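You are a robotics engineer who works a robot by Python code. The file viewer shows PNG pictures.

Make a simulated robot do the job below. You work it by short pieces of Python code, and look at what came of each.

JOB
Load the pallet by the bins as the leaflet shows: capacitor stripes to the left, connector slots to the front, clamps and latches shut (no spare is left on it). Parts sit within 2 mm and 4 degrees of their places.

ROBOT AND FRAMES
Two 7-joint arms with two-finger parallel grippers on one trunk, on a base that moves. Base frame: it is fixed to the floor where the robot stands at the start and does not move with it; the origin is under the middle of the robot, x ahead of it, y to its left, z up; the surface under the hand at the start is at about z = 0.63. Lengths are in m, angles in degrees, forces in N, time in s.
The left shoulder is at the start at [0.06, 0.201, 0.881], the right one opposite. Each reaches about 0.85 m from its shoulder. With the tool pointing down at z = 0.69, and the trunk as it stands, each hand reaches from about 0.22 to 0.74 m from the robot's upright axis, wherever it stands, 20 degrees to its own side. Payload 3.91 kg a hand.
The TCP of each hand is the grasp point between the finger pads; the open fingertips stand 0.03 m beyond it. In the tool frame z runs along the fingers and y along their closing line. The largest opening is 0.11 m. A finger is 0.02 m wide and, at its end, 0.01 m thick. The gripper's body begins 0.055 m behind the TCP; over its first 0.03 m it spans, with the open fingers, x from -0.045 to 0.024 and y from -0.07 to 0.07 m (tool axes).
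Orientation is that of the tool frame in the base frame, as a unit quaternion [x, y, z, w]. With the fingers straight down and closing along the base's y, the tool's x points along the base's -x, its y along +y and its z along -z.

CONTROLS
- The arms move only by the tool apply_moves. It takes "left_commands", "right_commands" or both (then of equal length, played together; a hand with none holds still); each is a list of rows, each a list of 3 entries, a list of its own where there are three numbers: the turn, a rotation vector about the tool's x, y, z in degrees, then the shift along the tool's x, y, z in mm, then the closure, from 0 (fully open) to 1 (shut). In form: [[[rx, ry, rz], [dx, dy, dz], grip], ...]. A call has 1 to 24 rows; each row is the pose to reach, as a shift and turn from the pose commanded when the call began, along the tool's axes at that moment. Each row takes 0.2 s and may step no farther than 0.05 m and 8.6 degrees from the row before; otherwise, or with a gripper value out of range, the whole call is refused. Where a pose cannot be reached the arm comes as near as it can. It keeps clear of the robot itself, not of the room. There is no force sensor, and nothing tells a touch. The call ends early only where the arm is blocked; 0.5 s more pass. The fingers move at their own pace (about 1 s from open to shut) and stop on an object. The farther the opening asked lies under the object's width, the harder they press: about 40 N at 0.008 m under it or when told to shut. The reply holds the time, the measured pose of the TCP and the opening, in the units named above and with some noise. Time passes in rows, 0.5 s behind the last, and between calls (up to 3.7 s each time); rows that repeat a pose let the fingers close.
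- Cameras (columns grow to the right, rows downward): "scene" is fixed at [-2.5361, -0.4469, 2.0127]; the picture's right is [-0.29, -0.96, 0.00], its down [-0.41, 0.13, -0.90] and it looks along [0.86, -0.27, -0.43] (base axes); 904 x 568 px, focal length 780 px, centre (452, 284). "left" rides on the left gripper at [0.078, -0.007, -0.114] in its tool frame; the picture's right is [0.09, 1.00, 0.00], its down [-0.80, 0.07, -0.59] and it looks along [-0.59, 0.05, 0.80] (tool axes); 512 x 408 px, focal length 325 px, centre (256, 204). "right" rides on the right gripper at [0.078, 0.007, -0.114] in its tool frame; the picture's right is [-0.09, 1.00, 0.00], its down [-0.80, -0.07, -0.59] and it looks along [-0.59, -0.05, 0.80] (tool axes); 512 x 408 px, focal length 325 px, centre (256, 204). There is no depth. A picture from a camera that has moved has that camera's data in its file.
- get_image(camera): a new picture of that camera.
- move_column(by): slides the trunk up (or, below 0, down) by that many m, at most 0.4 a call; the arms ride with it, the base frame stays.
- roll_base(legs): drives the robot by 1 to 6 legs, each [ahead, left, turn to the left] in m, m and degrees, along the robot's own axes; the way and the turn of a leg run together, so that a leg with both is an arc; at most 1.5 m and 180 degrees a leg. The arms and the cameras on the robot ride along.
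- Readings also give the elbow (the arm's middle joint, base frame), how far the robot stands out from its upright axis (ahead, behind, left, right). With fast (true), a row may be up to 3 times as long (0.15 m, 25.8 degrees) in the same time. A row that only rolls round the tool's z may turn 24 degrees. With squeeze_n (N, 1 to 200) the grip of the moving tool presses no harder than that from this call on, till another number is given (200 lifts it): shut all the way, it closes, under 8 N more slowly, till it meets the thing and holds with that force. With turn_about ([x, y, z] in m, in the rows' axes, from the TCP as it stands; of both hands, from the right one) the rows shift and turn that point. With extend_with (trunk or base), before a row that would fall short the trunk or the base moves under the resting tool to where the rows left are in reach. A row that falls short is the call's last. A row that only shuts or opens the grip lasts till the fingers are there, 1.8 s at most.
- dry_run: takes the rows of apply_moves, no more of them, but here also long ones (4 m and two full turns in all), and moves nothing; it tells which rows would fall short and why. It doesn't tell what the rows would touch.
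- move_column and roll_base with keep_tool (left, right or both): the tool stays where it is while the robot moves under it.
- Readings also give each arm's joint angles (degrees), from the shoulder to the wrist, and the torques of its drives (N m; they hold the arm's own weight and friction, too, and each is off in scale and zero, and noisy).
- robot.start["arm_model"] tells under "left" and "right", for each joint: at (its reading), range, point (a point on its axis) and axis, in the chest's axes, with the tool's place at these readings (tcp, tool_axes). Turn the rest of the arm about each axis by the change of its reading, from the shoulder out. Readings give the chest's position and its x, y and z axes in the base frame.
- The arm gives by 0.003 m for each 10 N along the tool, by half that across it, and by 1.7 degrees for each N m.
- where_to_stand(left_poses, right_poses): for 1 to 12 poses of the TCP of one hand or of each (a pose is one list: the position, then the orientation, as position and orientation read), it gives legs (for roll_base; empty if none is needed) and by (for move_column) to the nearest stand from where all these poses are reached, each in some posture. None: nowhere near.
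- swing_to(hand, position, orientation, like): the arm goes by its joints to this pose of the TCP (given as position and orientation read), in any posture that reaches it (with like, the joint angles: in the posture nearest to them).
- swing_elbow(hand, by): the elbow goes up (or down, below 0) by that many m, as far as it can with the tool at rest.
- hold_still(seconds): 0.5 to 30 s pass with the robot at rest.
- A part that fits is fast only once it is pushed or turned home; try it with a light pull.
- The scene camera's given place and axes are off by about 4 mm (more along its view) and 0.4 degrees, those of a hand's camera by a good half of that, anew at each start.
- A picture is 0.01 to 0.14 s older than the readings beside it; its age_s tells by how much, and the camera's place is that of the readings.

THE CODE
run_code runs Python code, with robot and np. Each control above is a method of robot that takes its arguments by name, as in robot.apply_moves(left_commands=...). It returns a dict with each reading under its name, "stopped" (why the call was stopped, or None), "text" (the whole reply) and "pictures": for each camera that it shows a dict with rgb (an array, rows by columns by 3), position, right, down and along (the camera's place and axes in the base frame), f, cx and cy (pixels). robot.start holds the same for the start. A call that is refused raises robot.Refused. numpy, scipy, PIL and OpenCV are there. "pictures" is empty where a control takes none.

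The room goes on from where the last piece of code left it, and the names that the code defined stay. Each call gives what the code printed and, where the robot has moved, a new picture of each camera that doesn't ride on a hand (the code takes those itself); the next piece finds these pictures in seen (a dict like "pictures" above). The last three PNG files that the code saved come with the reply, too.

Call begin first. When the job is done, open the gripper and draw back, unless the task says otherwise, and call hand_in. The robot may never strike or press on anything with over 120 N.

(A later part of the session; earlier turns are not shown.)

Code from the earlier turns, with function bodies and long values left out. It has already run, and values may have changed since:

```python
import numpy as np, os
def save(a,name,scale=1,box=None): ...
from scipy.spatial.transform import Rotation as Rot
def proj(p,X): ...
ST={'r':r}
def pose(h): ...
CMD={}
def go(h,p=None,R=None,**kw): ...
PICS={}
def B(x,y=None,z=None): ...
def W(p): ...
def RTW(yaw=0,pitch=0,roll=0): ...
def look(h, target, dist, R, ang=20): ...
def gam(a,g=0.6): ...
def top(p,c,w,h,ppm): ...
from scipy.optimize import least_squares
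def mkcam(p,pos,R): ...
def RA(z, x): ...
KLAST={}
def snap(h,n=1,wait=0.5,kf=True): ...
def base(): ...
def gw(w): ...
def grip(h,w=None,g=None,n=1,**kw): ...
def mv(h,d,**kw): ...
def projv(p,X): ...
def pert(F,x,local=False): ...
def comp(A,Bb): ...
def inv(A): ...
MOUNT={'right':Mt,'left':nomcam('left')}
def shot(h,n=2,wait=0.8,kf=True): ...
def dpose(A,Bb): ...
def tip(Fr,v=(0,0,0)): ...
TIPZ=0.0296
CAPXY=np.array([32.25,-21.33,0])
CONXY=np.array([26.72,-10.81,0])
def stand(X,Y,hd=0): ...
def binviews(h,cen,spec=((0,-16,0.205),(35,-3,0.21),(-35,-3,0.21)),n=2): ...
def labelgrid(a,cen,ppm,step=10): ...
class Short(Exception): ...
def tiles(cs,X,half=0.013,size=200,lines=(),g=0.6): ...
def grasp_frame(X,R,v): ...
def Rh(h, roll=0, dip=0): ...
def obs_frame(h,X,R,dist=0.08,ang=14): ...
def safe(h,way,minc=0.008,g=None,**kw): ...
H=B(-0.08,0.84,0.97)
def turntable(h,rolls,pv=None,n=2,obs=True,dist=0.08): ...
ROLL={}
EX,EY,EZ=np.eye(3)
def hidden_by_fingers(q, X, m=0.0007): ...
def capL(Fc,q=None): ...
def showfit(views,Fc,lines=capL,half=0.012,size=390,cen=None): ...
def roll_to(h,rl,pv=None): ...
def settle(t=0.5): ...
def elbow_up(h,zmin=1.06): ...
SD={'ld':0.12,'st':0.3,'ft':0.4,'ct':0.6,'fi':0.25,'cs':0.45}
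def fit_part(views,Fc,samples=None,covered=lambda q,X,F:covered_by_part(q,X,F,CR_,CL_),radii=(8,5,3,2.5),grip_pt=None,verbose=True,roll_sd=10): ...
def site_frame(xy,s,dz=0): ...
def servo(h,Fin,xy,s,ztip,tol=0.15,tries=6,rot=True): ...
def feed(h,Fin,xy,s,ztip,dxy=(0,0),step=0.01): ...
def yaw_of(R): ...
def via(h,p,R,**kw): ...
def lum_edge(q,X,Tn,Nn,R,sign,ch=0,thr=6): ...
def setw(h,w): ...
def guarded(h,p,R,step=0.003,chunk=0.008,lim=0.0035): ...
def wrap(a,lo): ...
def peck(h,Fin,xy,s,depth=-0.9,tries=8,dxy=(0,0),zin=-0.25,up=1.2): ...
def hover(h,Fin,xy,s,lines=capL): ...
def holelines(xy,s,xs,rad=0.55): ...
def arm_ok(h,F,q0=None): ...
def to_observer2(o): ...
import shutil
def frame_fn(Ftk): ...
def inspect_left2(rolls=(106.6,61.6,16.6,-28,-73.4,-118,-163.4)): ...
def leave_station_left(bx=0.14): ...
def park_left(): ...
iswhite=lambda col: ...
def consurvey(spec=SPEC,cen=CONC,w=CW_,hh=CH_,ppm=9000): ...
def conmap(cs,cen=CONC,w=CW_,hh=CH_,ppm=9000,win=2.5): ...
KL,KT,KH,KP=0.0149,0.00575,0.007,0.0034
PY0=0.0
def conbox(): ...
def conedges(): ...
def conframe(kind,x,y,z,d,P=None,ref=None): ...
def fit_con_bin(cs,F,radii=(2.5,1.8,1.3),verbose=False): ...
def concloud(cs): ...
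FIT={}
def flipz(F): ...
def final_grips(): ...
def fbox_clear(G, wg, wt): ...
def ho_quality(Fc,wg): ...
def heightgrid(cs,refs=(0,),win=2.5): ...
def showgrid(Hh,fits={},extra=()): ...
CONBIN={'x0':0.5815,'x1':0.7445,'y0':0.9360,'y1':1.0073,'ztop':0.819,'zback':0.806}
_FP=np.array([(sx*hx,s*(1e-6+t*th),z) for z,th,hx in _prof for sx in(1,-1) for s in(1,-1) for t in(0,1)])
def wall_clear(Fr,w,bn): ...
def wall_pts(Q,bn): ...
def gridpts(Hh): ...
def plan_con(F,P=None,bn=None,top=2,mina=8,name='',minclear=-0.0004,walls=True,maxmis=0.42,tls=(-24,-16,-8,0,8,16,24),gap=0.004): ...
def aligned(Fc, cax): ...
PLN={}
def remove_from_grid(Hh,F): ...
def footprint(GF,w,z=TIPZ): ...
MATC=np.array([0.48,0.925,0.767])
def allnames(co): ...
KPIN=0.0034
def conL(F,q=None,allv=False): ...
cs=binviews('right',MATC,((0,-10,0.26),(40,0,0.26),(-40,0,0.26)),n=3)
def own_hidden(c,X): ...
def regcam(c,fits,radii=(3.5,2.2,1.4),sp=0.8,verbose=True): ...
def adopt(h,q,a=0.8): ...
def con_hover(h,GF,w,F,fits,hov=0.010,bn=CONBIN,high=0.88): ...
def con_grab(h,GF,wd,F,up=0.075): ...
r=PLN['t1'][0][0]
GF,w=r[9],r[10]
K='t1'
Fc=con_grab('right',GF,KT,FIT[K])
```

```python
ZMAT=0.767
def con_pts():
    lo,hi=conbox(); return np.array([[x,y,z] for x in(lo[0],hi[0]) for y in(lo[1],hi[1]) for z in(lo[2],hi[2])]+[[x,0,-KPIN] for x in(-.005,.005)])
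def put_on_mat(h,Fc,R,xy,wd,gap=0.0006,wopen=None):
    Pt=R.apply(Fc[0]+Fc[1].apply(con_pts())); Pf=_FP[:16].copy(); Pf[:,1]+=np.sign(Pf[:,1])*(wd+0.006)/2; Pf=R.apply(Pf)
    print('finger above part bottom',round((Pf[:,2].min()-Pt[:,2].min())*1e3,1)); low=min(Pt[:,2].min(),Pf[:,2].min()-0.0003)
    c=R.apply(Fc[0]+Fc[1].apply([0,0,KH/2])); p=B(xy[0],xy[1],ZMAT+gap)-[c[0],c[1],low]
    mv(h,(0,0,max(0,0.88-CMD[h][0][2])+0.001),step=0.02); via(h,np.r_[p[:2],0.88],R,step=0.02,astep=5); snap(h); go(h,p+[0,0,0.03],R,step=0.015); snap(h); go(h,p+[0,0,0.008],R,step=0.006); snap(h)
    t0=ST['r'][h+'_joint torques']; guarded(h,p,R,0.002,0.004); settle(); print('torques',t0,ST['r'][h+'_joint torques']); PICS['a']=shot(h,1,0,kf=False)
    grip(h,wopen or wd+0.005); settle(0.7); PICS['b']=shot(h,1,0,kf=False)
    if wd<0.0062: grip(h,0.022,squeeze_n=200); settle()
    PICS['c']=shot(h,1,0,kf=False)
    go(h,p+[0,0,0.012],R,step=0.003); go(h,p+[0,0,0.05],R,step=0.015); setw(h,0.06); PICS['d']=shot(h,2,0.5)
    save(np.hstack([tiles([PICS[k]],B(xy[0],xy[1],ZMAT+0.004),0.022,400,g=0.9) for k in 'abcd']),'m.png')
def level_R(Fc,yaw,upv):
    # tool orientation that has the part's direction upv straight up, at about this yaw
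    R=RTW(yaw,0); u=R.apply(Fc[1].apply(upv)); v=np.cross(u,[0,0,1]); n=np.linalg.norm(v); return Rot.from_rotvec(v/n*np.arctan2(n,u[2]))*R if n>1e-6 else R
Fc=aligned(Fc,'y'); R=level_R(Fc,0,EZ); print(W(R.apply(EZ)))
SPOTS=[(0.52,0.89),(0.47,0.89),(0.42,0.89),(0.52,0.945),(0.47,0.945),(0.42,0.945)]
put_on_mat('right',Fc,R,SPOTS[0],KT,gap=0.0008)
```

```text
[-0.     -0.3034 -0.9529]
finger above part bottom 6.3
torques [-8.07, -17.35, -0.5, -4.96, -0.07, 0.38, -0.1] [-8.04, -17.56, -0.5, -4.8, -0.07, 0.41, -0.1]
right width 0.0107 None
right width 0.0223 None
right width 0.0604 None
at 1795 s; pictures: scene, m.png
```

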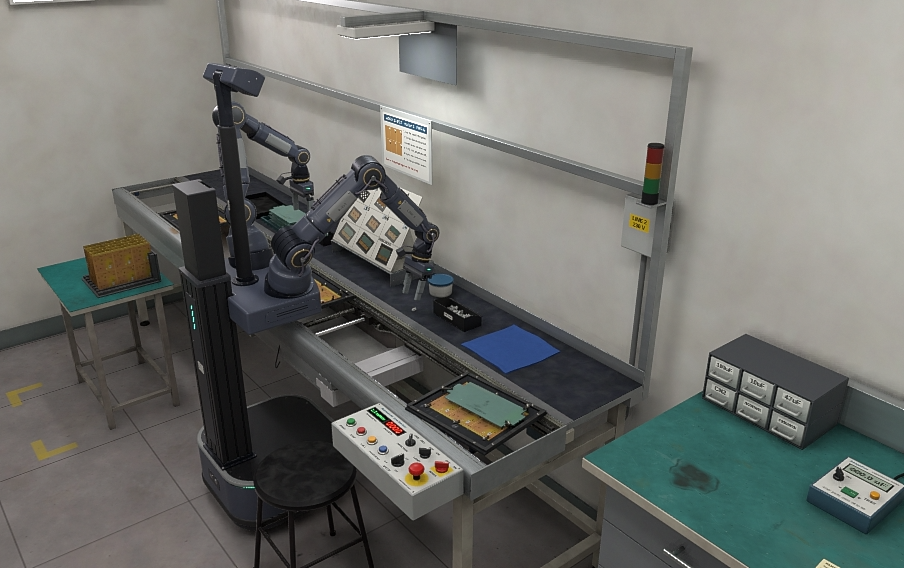

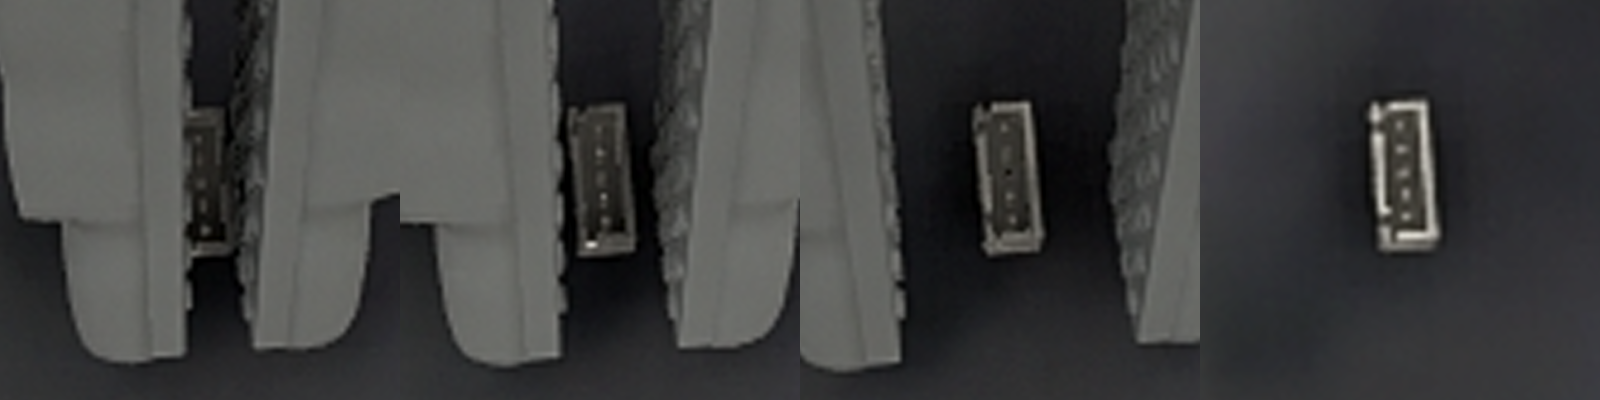

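```python
ql=[-30,50,10,60,0,60,0]
for yaw,pit,d in ((0,0,0.16),(-40,0,0.2),(30,5,0.2),(-80,5,0.2)):
    R=RTW(yaw,pit); tp=look('left',B(0.52,0.89,0.774),d,R,19); o=arm_ok('left',(tp,R),ql); print(yaw,W(tip((tp,R))).round(3),o[:3],o[3].round())
GF=grasp_frame(B(0.52,0.89,0.7774),RTW(0,0),(0.0087,0,TIPZ-0.005)); print(arm_ok('left',GF,ql))
print(robot.where_to_stand(left_poses=[list(GF[0])+list(GF[1].as_quat())])['text'][:400])
```

```text
0 [0.513 0.916 0.782] (np.False_, np.float64(0.0), array([0.2606, 0.7149, 1.0174])) [-48. 114.  -9.   2.  -4.  90.  51.]
-40 [0.523 0.904 0.82 ] (np.False_, np.float64(0.0), array([0.2688, 0.7081, 1.039 ])) [-51. 111.  -1.   2. -12.  93.  12.]
30 [0.51  0.894 0.82 ] (np.True_, np.float64(19.248492036020284), array([0.2723, 0.6981, 1.1201])) [-55.  98. -15.  21.  -1.  77.  85.]
-80 [0.528 0.898 0.82 ] (np.True_, np.float64(18.3426479306402), array([0.2533, 0.7244, 1.1152])) [-50.  97.   4.  20. -15.  74. -24.]
(np.False_, np.float64(0.0), array([0.2663, 0.7088, 1.0234]), array([-49.7785, 113.2601,  -8.7339,   2.    ,  -4.1971,  87.0684,  53.1629]))
legs: [[-0.075, 0.0, 0.0], [0.0, 0.0, -60.0]]
by: 0.0
at 1795 s; pictures: scene
```

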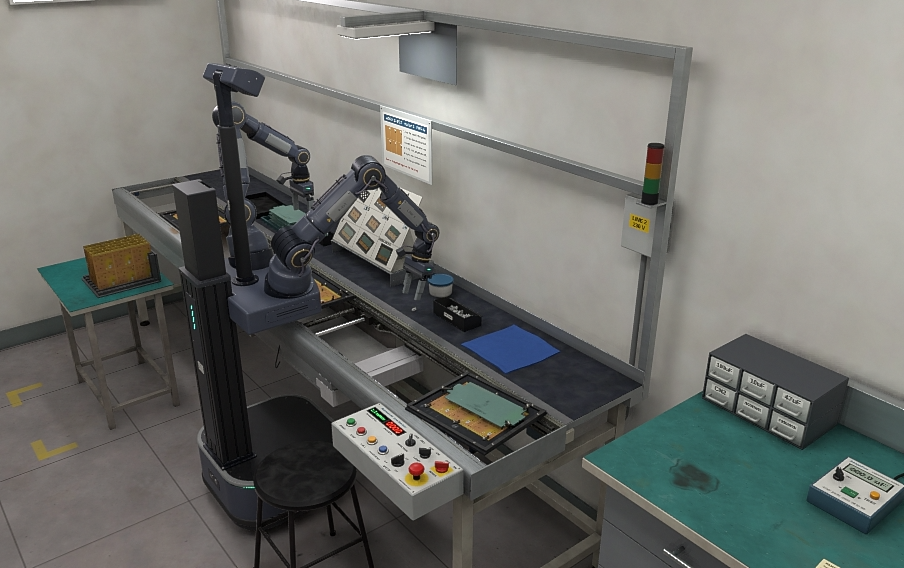

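```python
def matviews(h,xy,spec=((0,-16,0.2),(60,8,0.2),(0,12,0.2),(-60,8,0.2))):
    out=[]
    for yaw,pit,dist in spec:
        R=RTW(yaw,pit); tp=look(h,B(xy[0],xy[1],ZMAT+0.004),dist,R,19); tp[2]+=max(0,0.80-tip((tp,R))[2]); go(h,tp,R,g=gw(0.07)); out.append(shot(h,3))
    return out
def fit_con_views(cs,F,radii=(4,2.5,1.5,1.2),sv=0.35,prior=None):
    # part pose and a small shift of each view; returns the corrected views too
    lo,hi=conbox(); cen=(lo+hi)/2; n=len(cs); sh=np.zeros((n,3)); c0=cs
    def mv_(c,s): 
        q=mkcam(c,*comp((c['tool'][0]+s*1e-3,c['tool'][1]),MOUNT[c['h']])); q['tool']=(c['tool'][0]+s*1e-3,c['tool'][1]); return q
    for R_ in radii:
        obs=[]
        for i,q in enumerate(cs):
            v=F[1].inv().apply(q['position']-F[0])
            for p,r,n1,n2 in conedges():
                c1,c2=[(v-p)@m/np.linalg.norm(v-p) for m in (n1,n2)]
                if max(c1,c2)<0.3 or (min(c1,c2)>0.03 and R_>2): continue
                t=(r-p)/np.linalg.norm(r-p); nn=(n2 if c1>c2 else n1)
                if min(c1,c2)>0.03: nn=n2 if F[1].apply(n1)[2]>F[1].apply(n2)[2] else n1
                for s in np.arange(0.001,np.linalg.norm(r-p)-0.0008,0.001):
                    e=lum_edge(q,F[0]+F[1].apply(p+t*s),F[1].apply(t),F[1].apply(nn),R_,-1,1,7)
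                    if e: obs.append((i,p+t*s,*e))
        I=np.array([o[0] for o in obs]);L=np.array([o[1] for o in obs]);UV=np.array([o[2] for o in obs]);N=np.array([o[3] for o in obs]); C=(F[0]+F[1].apply(cen),F[1])
        def f_(x):
            G=pert(C,x[:6],True);P=G[0]+G[1].apply(L-cen);r=np.zeros(len(I))
            for i,q in enumerate(c0): m=I==i; r[m]=((UV[m]-projv(mv_(q,x[7+3*i:10+3*i]),P[m]))*N[m]).sum(1)
            pr=prior((G[0]-G[1].apply(cen),G[1])) if prior else []
            return np.r_[(r-x[6])/0.3,x[:3]/5,x[3:6]/15,x[6]/0.3,x[7:]/sv,pr]
        loss=lambda z:(lambda m,t:np.array([np.where(m,np.log(t),z),np.where(m,1/t,1),np.where(m,-1/t**2,0)]))(np.arange(len(z))<len(I),1+z)
        sol=least_squares(f_,np.r_[np.zeros(7),sh.ravel()],loss=loss); G=pert(C,sol.x[:6],True); F=(G[0]-G[1].apply(cen),G[1]); sh=sol.x[7:].reshape(n,3); cs=[mv_(c,s) for c,s in zip(c0,sh)]
    print('n',len(I),'res',np.median(np.abs(sol.fun[:len(I)])*0.3).round(2),'bias',sol.x[6].round(2),'origin',(W(F[0])*1e3).round(1),'lowest',((F[0]+F[1].apply(con_pts()))[:,2].min()*1e3).round(1),'x',W(F[1].apply(EX)).round(3),'z',W(F[1].apply(EZ)).round(3),'shifts',sh.round(1).tolist())
    return F,cs
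def showcon(cs,F,size=400,half=0.013,g=0.8):
    mid=F[0]+F[1].apply([0,0,KH/2-0.001]); return np.vstack([np.hstack([tiles([q],mid,half,size,conL(F,q),g=g) for q in cs]),tiles(cs,mid,half,size,g=g)])
cs=matviews('right',SPOTS[0])
F0=(B(0.52,0.89,ZMAT+KPIN),RA((0,0,1),(0,-1,0)))
F,cs2=fit_con_views(cs,F0); save(showcon(cs2,F),'m.png')
```

```text
n 211 res 0.11 bias 0.16 origin [520.4 892.1 769.9] lowest 766.5 x [ 0.005 -1.     0.004] z [0.005 0.004 1.   ] shifts [[-0.2, 0.6, -0.0], [-0.1, -0.4, 0.2], [-0.4, -0.2, 0.0], [0.7, -0.0, -0.2]]
at 1806 s; pictures: scene, m.png
```

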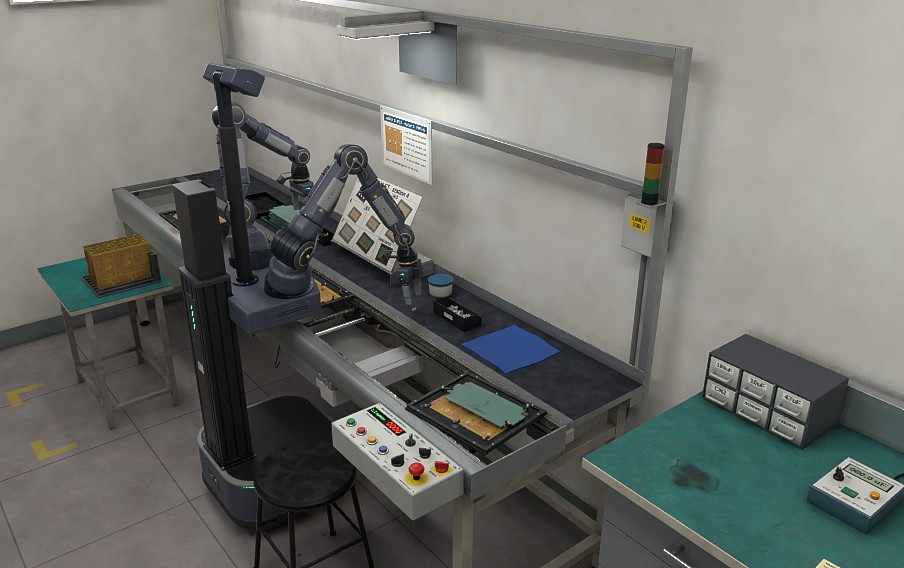

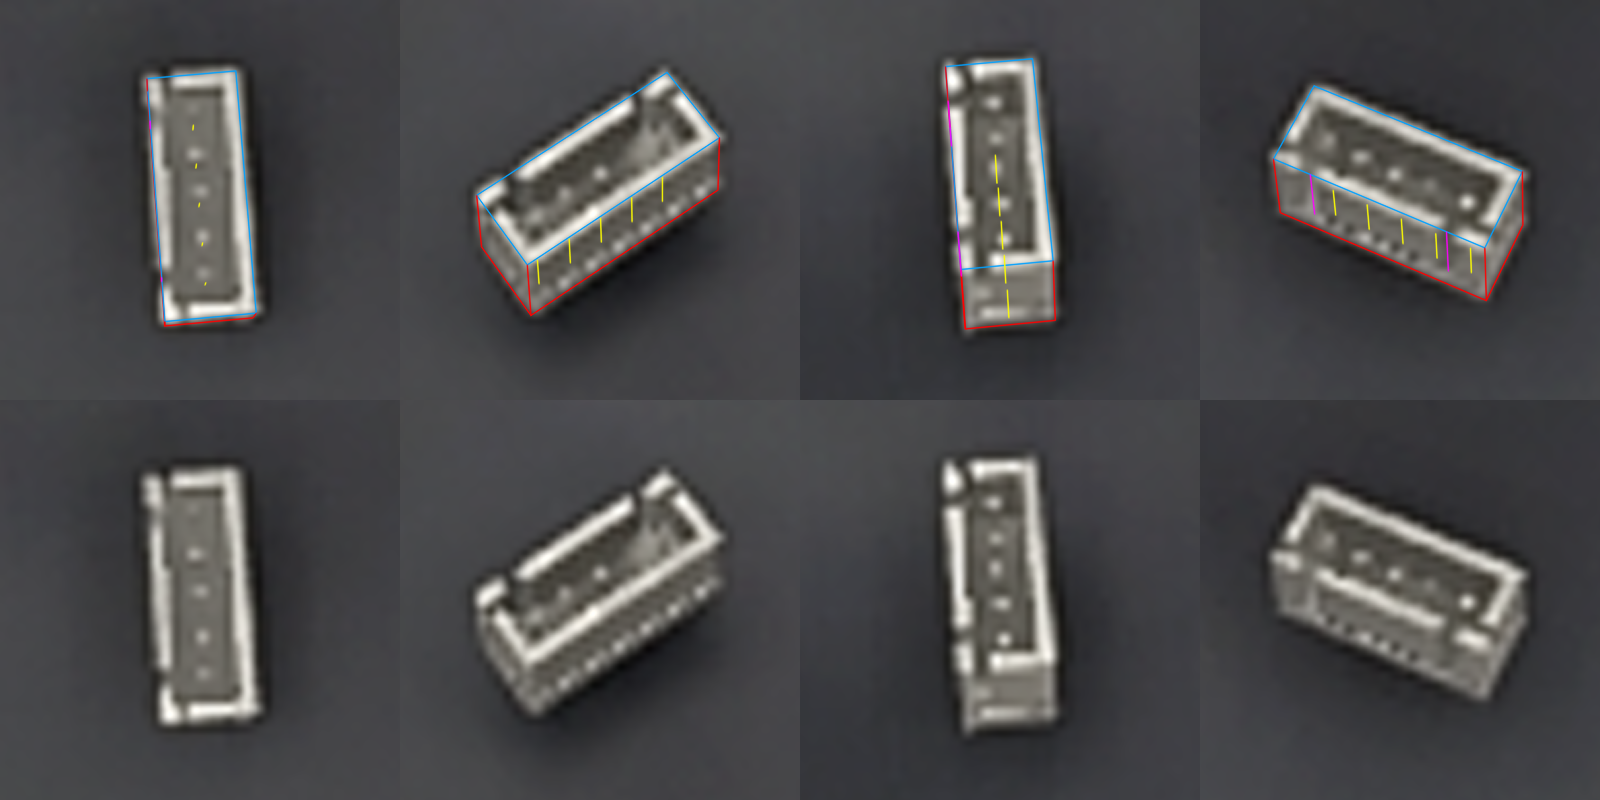

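```python
Ftk=(np.array([0.0096,0,TIPZ-0.005+KH]),Rot.from_euler('x',180,degrees=True))
GF=comp(F,inv(Ftk)); print(yaw_of(GF[1]),W(tip(GF)))
con_hover('right',GF,0.0105,F,[F],bn=None,high=0.85,hov=0.008); shutil.copy('m.png','m2.png')
Fc=con_grab('right',GF,KT,F)
```

```text
0.2595092715617867 [0.5203 0.9017 0.7719]
reach True 51 [  2.  47. -23. 101.  -4.  29. -14.] wall 1000.0
right width 0.0102 None
regcam n 29 res 0.25 shift [ 0.11 -0.03 -0.61]
regcam n 30 res 0.21 shift [ 0.21  1.24 -0.52]
at depth err [-0.4 -0.8  2.5  0.2  0.2 -0.1] [-7.52, -15.69, -0.59, -4.49, -0.04, -0.08, -0.08]
right width 0.0052 None
lifted width 0.0054
at 1826 s; pictures: scene, m2.png, m.png
```

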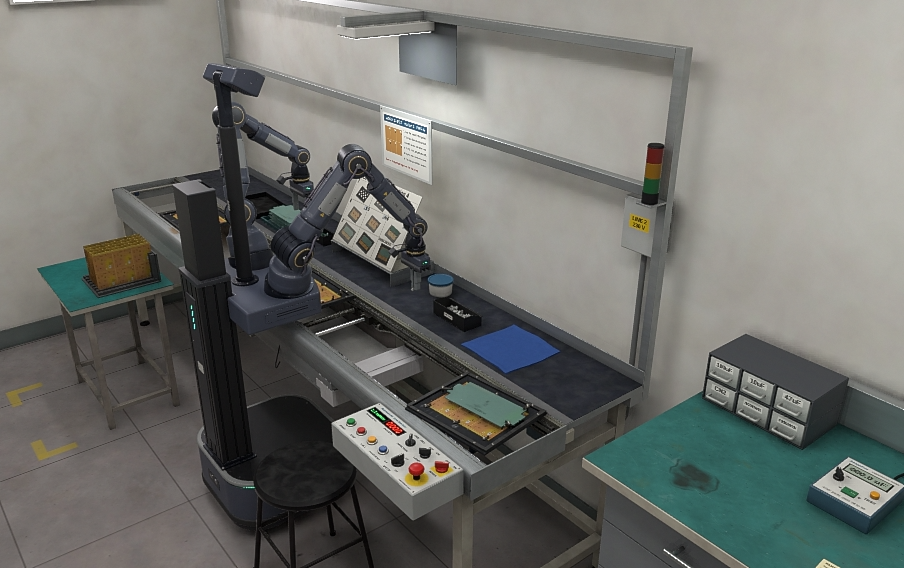

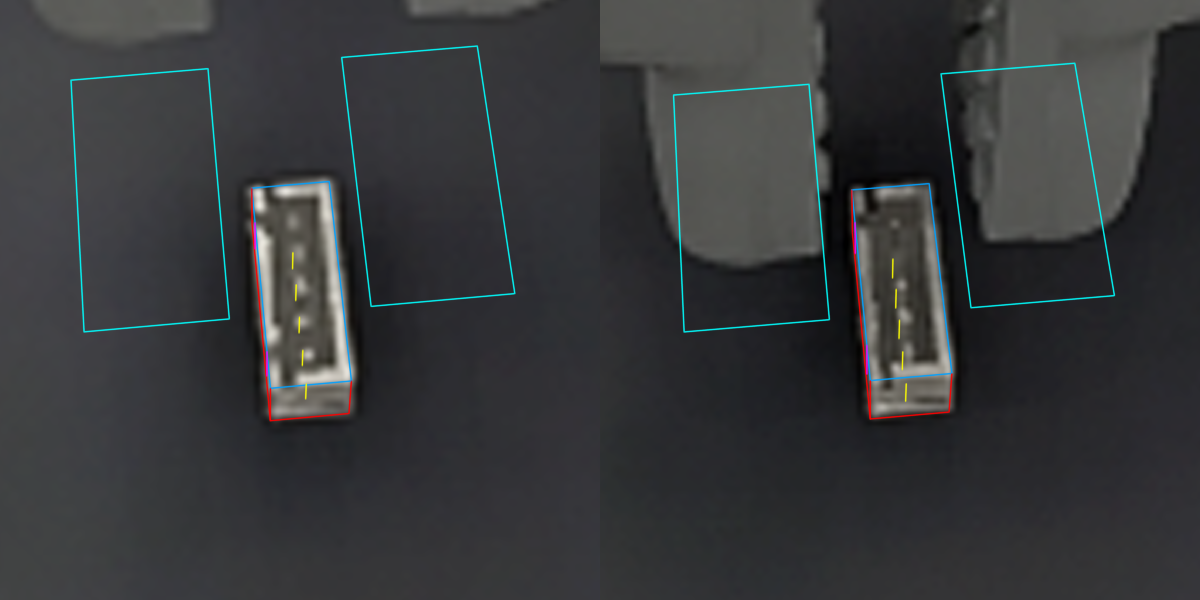

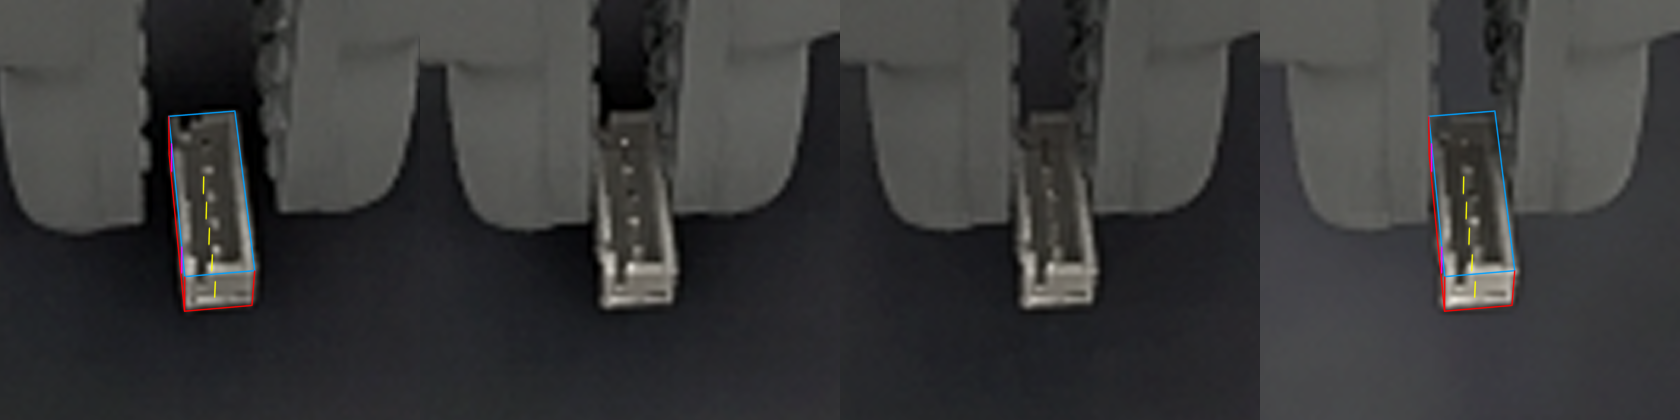

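```python
H_OLD=H.copy(); H=B(0.16,0.842,0.97); STB=(0.17,0.38)
def right_to_station(pv,rl=0):
    p=CMD['right'][0]; via('right',p+[0,0,max(0.0,0.97-p[2])+0.001],CMD['right'][1],step=0.02)
    via('right',B(0.45,0.86,0.98),RTW(30,0),step=0.025,astep=6); stand(*STB)
    safe('right',[grasp_frame(H+B(0.1,0,0),Rh('right',0,30),pv),grasp_frame(H,Rh('right',rl),pv)],step=0.025,astep=6); ROLL['right']=rl; elbow_up('right')
    Fo=obs_frame('left',H,RTW(0,1),0.08,16); safe('left',[(Fo[0]+B(-0.15,-0.05,0.05),Fo[1]),Fo],g=gw(0.014))
def spin(h,pv,rolls=None):
    rolls=rolls or {'right':(163.4,118,73.4,28,-16.6,-61.6,-106.6),'left':(106.6,61.6,16.6,-28,-73.4,-118,-163.4)}[h]; TT=[]
    for rl in rolls: TT+=turntable(h,[rl],pv=pv,obs=False); elbow_up(h,1.0)
    return TT
pv=(0.007,0,0.031); right_to_station(pv); TTb=spin('right',pv)
o=showfit(TTb,Fc,conL,cen=np.array(pv),half=0.013,size=440); o2=tiles(TTb,np.array(pv),0.013,440,g=0.9)
save(np.vstack([o[:,:1760],o2[:,:1760],np.hstack([o[:,1760:],o2[:,:440]*0]),np.hstack([o2[:,1760:],o2[:,:440]*0])]),'m.png')
```

```text
base [ 0.172   0.3853 -0.2   ] None
at 1858 s; pictures: scene, m.png
```

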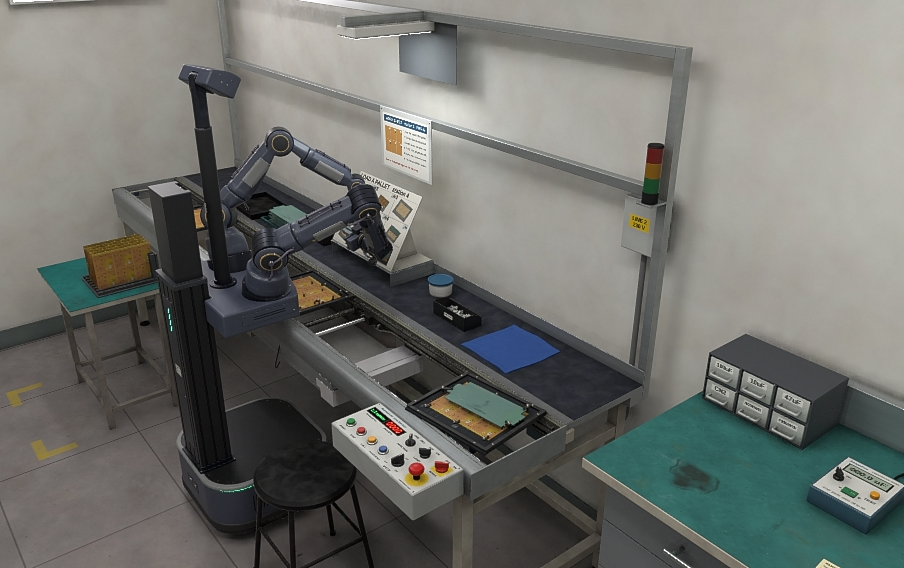

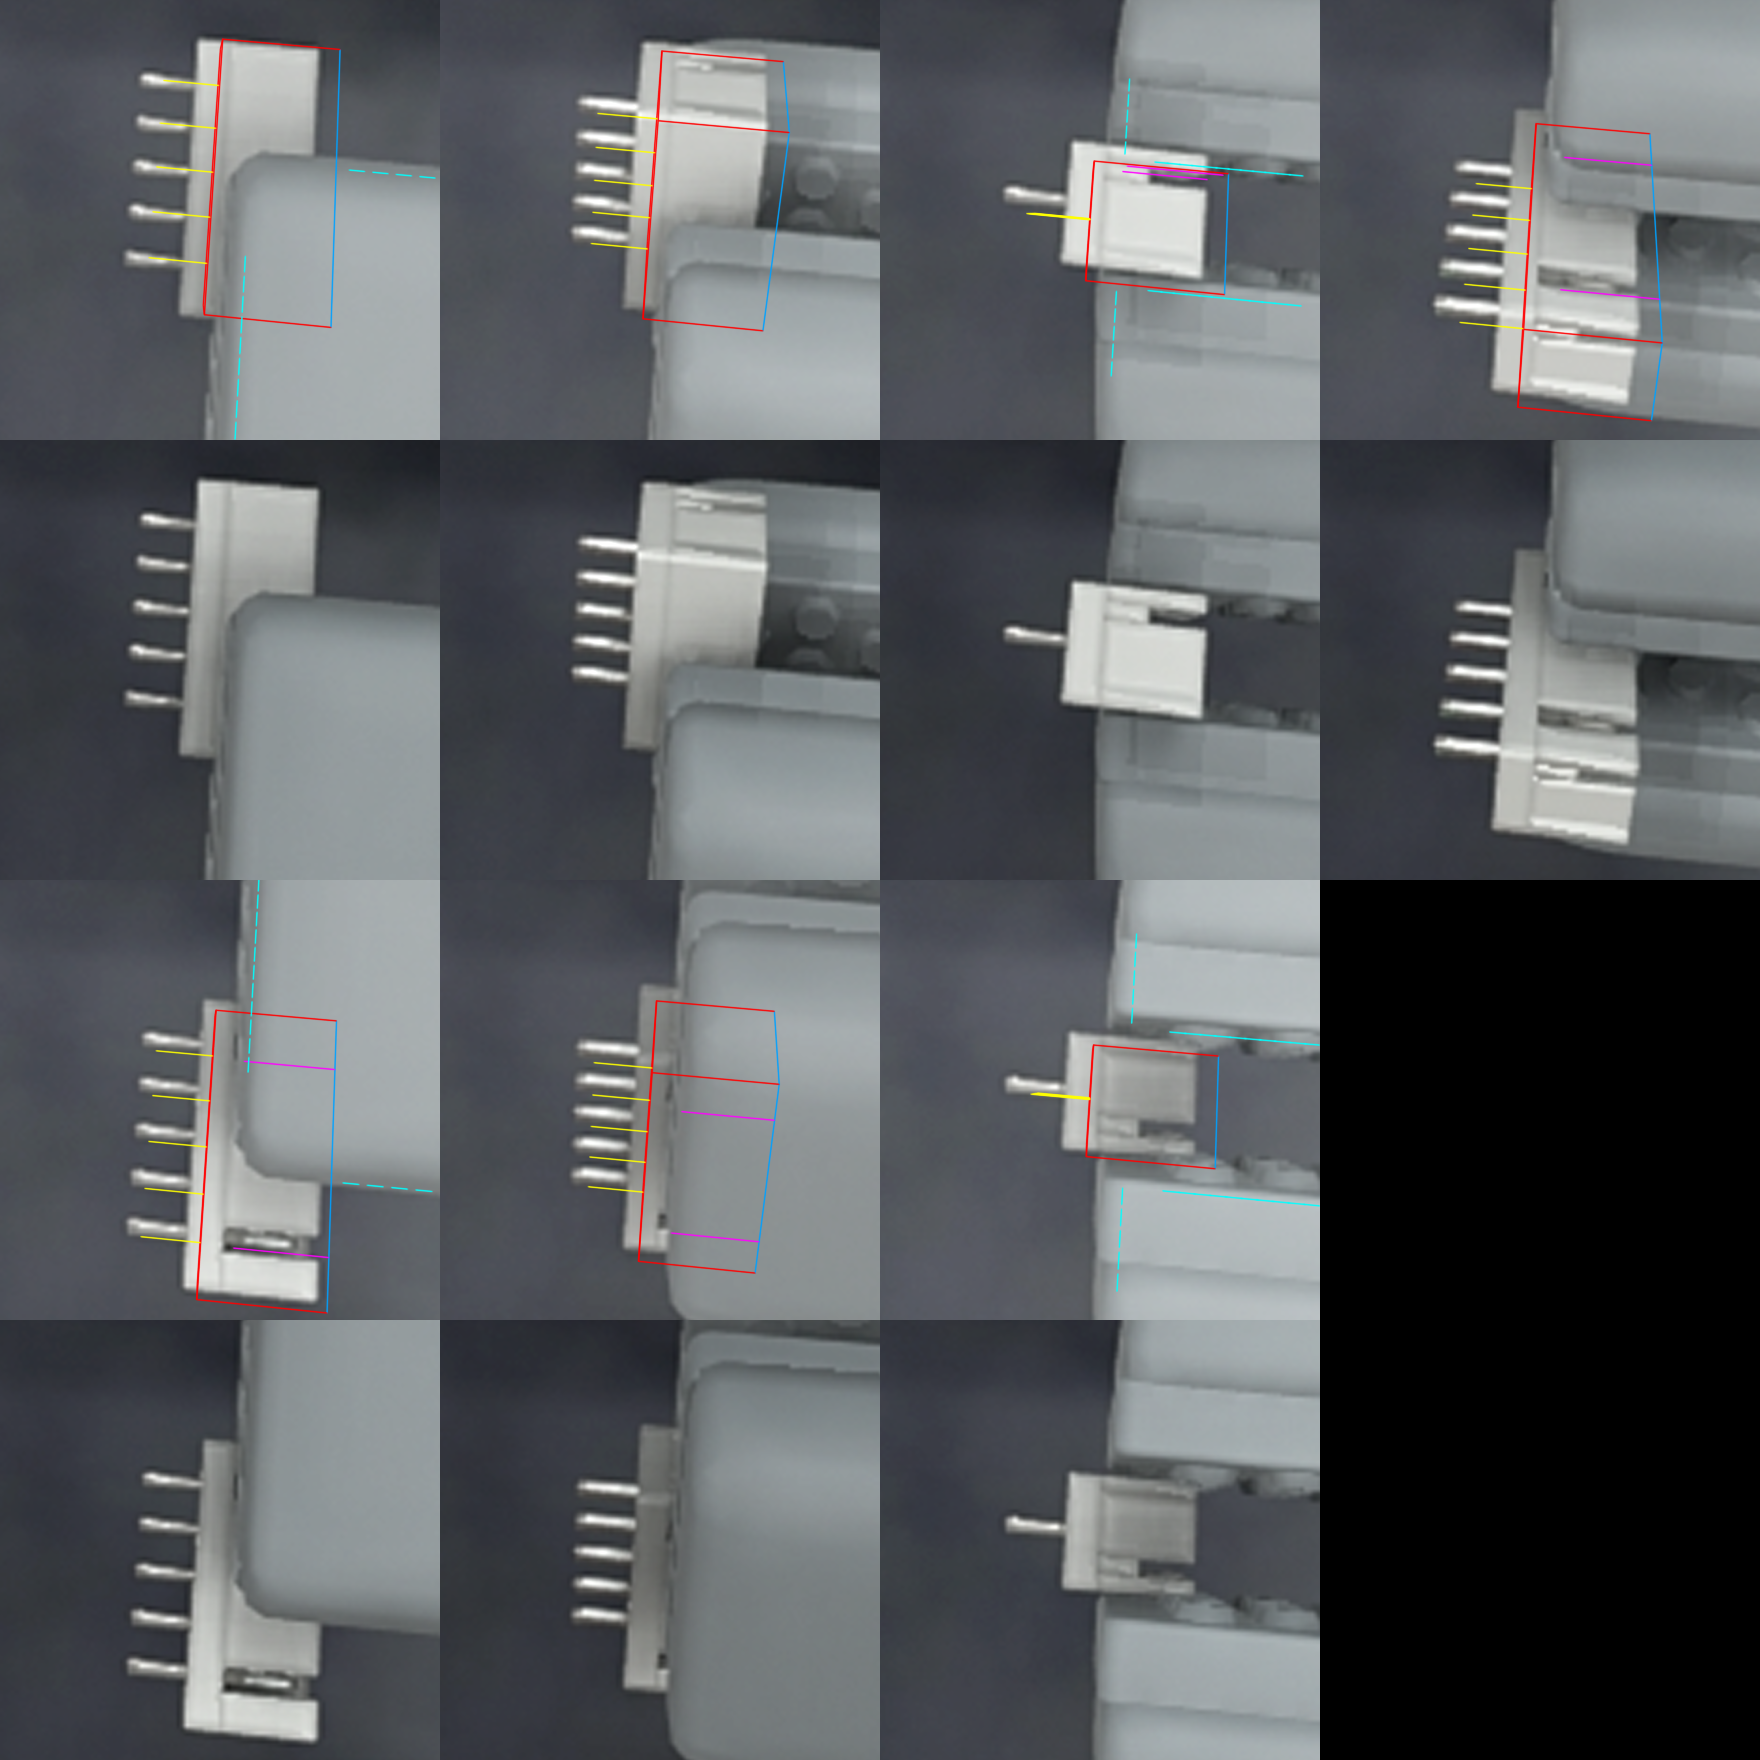

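```python
def con_covered(q,X,F,m=0.0008):
    lo,hi=conbox(); lo=lo-m-[0,0,KPIN]; hi=hi+m; o=F[1].inv().apply(q['position']-F[0]); D=F[1].inv().apply(X-F[0])-o
    t1=(lo-o)/D;t2=(hi-o)/D; return np.minimum(t1,t2).max()<np.maximum(t1,t2).min()
def con_samples(q,F):
    O,R=F; v=R.inv().apply(q['position']-O); out=[]; lo,hi=conbox()
    for p,r,n1,n2 in conedges():
        c1,c2=[(v-p)@m/np.linalg.norm(v-p) for m in (n1,n2)]
        if c1*c2>0 and min(abs(c1),abs(c2))>0.0: continue
        t=(r-p)/np.linalg.norm(r-p); nn=n1 if abs(c1)<abs(c2) else n2; nn=(n1+n2) if min(abs(c1),abs(c2))>0.3 else nn
        if abs(t@v)/np.linalg.norm(v)>0.85: continue
        for s in np.arange(0.0006,np.linalg.norm(r-p)-0.0005,0.0006):
            X=p+t*s
            if X[2]<1e-6:   # bottom edge: keep clear of the pins
                Xw=O+R.apply(X); uv=proj(q,Xw); pu=projv(q,O+R.apply([[x,0,-0.0005] for x in(-.005,-.0025,0,.0025,.005)])); tt=proj(q,Xw+R.apply(t)*1e-3)-uv; sc=np.linalg.norm(tt)
                if np.abs((pu-uv)@tt/sc).min()<3.6: continue
            out.append((O+R.apply(X),R.apply(t),R.apply(nn),'cs'))
    vh=v*[1,1,0]; vh/=np.linalg.norm(vh); u=np.cross(EZ,vh)
    xs=(-.005,-.0025,0,.0025,.005) if abs(vh[1])>0.6 else (0,) if abs(vh[1])<0.04 else ()
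    if abs(v[2])/np.linalg.norm(v)<0.5:
        for x in xs:
            for z in (-0.0010,-0.0016,-0.0022,-0.0028): out.append((O+R.apply([x,0,z]),R.apply(EZ),R.apply(u),'ld'))
    return [o for o in out if not hidden_by_fingers(q,o[0])]
def fit_con(TT,F0,**kw):
    return fit_part(TT,F0,samples=con_samples,covered=con_covered,grip_pt=lambda F:F[0]+F[1].apply([0,0,KH/2]),**kw)
print(SD)
Fb,TV=fit_con(TTb,Fc)
def showcon_hand(TV,F,size=440):
    o=showfit(TV,F,conL,cen=F[0]+F[1].apply([0,0,0.002]),half=0.012,size=size); n=len(TV); k=(n+1)//2 if n>4 else n
    if n>4: o=np.hstack([o,np.zeros((size,size*(2*k-n),3),o.dtype)]); o=np.vstack([o[:,:size*k],o[:,size*k:]])
    return o
save(showcon_hand(TV,Fb),'m.png')
```

```text
{'ld': 0.12, 'st': 0.3, 'ft': 0.4, 'ct': 0.6, 'fi': 0.25, 'cs': 0.45}
{'fs': (19, 0.29), 'ft': (32, 0.46), 'ld': (108, 0.1), 'fi': (48, 0.16), 'cs': (145, 0.14)} bias [ 3.23  0.14  0.   -0.97] shift [[-1.44, -0.11], [-1.16, -0.66], [-1.19, -0.99], [-1.33, -0.95], [-0.8, -0.68], [-0.94, -1.03], [-1.33, -0.64]]
origin [ 9.55  0.1  31.5 ] axis [ 0.0016 -0.0121 -0.9999] x [ 1.    -0.002  0.002] lead tips [ 9.55  0.14 35.  ]
at 1858 s; pictures: m.png
```

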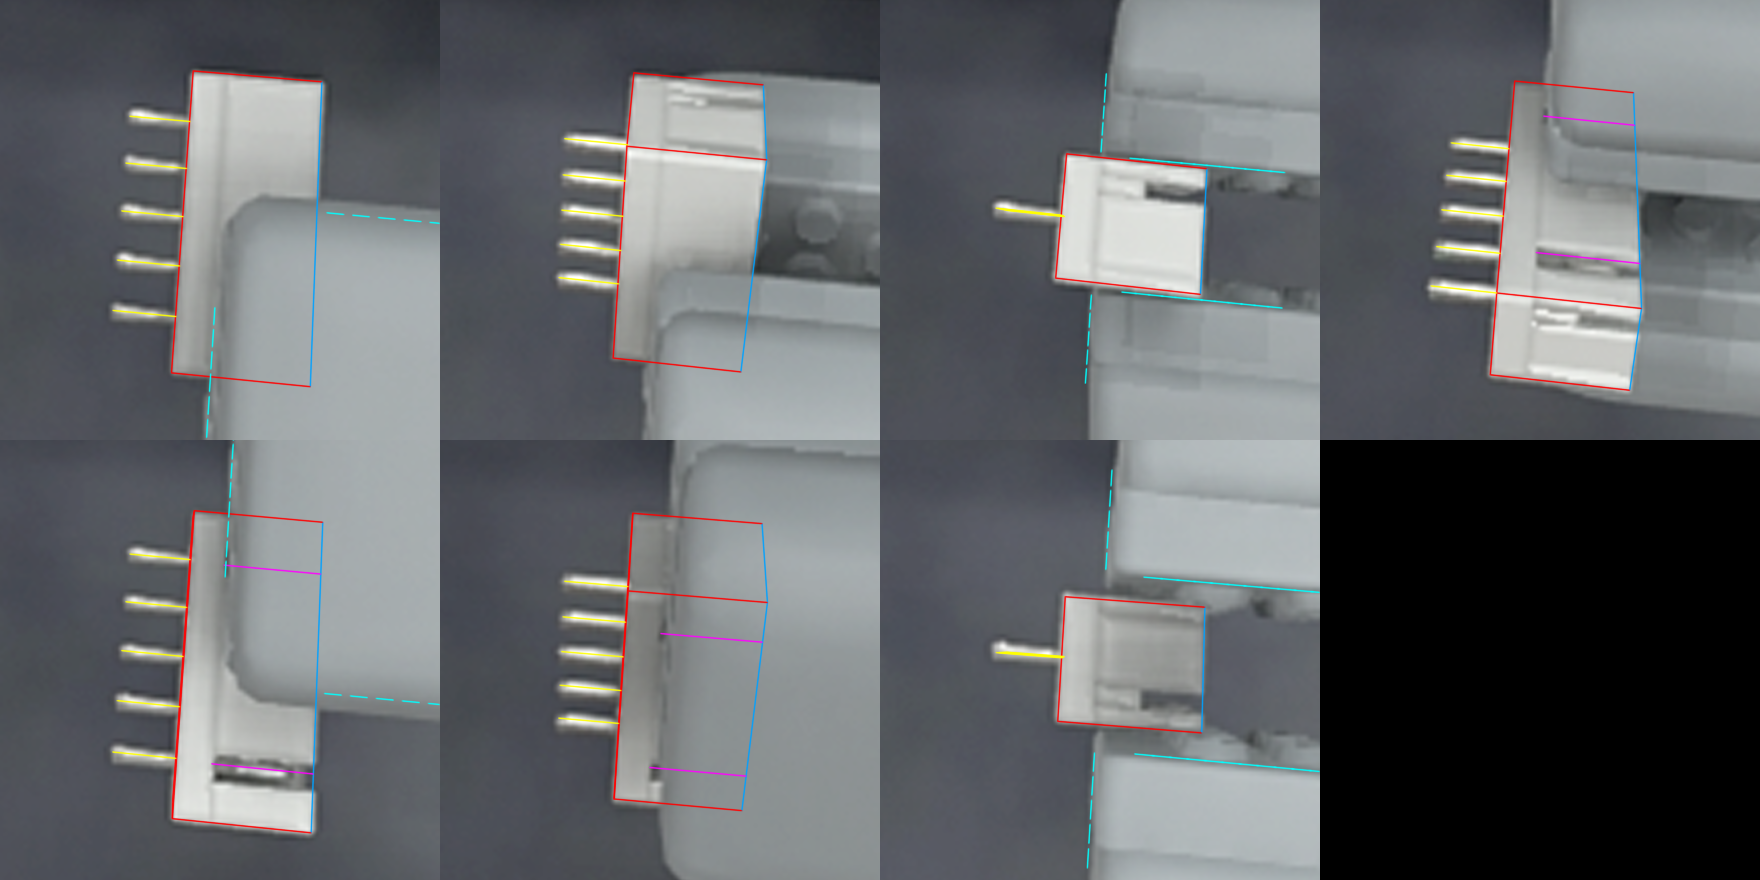

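```python
def leave_station_right(bx=0.03):
    Fo=CMD['left']; b=base(); safe('left',[(Fo[0]+B(-0.15,-0.05,0.08),Fo[1]),(B(b[0]-0.28,b[1]+0.36,1.02),RTW(0,0))],g=0); roll_to('right',16.6,pv)
    safe('right',[(H+B(0.12,-0.02,0.02),Rh('right',0,35)),(B(W(H)[0]+0.2,0.82,0.95),RTW(90,0))],step=0.025); elbow_up('right',1.15); stand(bx,0.26)
def con_lineup(h,Fin,s):
    c=hover(h,Fin,CONXY,s,conL); e,r,c=servo(h,Fin,CONXY,s,10.0,0.5,tries=3); Fw=comp(c['tool'],Fin)
    HL=holelines(CONXY,s,(-5,-2.5,0,2.5,5))+capL(site_frame(CAPXY,s))[:2]
    save(np.hstack([tiles([c],Fw[0],0.016,700,conL(Fw,c)+HL),tiles([c],Fw[0],0.016,700)]),'m.png'); return c
leave_station_right(); S=(1,0); c=con_lineup('right',Fb,S)
```

```text
base [ 0.028   0.2544 -0.5   ] None
 tips [-0.08 -0.69 20.42] rot [ 0.38 -0.04  0.15] n 42 w 0.0054
  servo tips [-0.06 -0.66 20.47] rot [ 0.38 -0.04  0.15] n 42 w 0.0054
  servo tips [ 0.1  -0.13  8.97] rot [-0.09  0.24  0.16] n 40 w 0.0054
  servo tips [-0.26  0.65  9.5 ] rot [-0.08  0.24  0.16] n 39 w 0.0054
  servo end tips [ 0.41  0.04 10.35] rot [-0.08  0.23  0.16] n 40 w 0.0054
at 1881 s; pictures: scene, m.png
```

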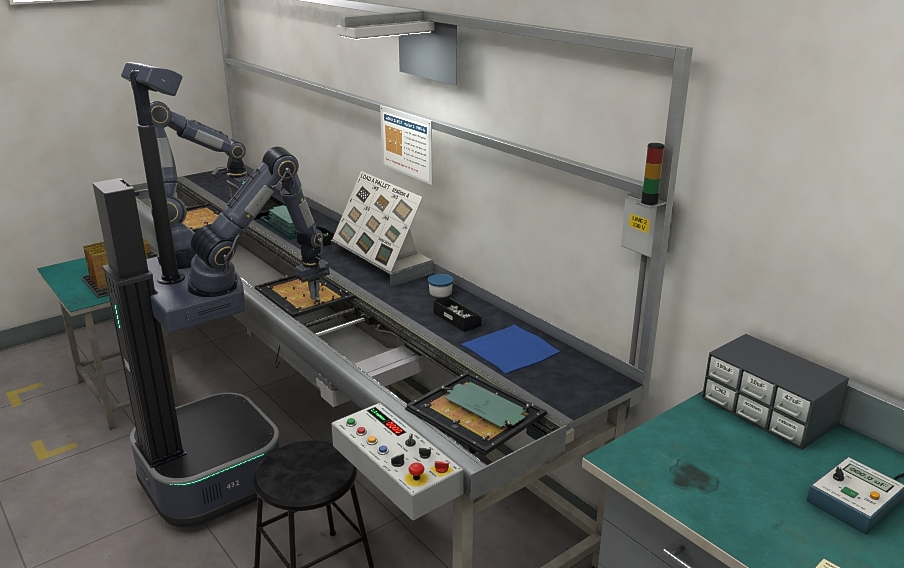

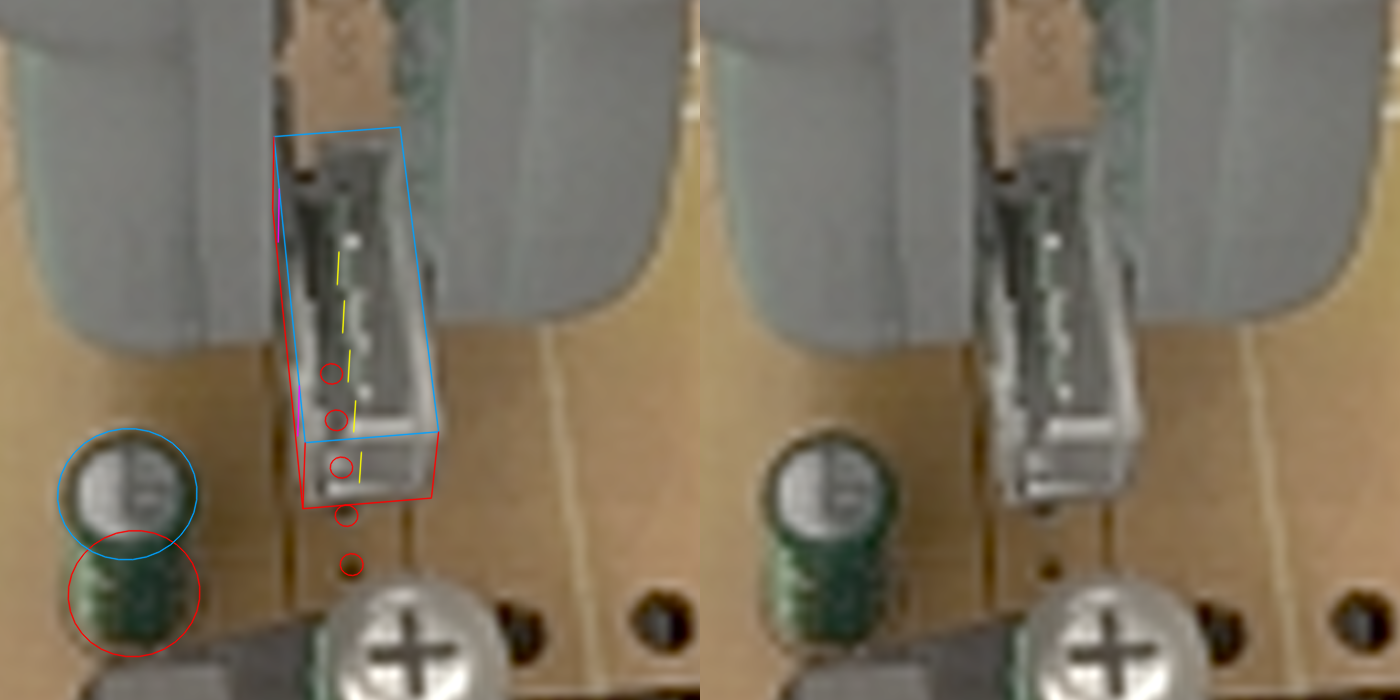

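```python
def insert_con(h,Fin,s,dxy=(-0.15,0),zin=-0.55,tries=6,first=True):
    xy=CONXY+[dxy[0],dxy[1],0]
    if first:
        e,r,c=feed(h,Fin,xy,s,2.5,step=0.003)
    ok,e,c=peck(h,Fin,xy,s,tries=tries,depth=-1.2,zin=zin)
    if ok:
        for z in (-2.3,-3.4,-4.4):
            e,r,c=feed(h,Fin,xy,s,z)
            if e[2]>z+1.2: break
    Fw=comp(c['tool'],Fin); HL=capL(site_frame(CAPXY,s))[:2]
    save(np.hstack([tiles([c],Fw[0],0.016,700,conL(Fw,c)+HL),tiles([c],Fw[0],0.016,700)]),'m.png'); print(ok); return ok,e
ok,e=insert_con('right',Fb,S)
```

```text
feed 2.5 tips [0.37 0.03 2.32] rot [-0.1   0.21  0.17] n 36 w 0.0054
     torques [-7.03, -14.27, 0.0, -2.89, -0.05, -0.14, -0.09]
  up   tips [0.14 0.19 1.16] rot [-0.13  0.21  0.18] n 36 w 0.0054
  peck tips [-0.11  0.17 -1.63] rot [-0.11  0.22  0.17] n 35 w 0.0054
feed -2.3 tips [ 0.47 -0.15 -2.72] rot [-0.13  0.24  0.2 ] n 35 w 0.0054
     torques [-7.0, -14.25, -0.01, -2.7, -0.05, -0.14, -0.09]
feed -3.4 tips [ 0.29  0.01 -3.38] rot [-0.1   0.24  0.18] n 34 w 0.0054
     torques [-6.62, -13.75, -0.17, -2.6, -0.08, -0.13, -0.09]
feed -4.4 tips [ 0.33 -0.04 -3.38] rot [0.03 0.13 0.17] n 34 w 0.0054
     torques [-6.37, -12.46, -0.14, -1.71, -0.01, 0.03, -0.09]
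True
at 1889 s; pictures: scene, m.png
```

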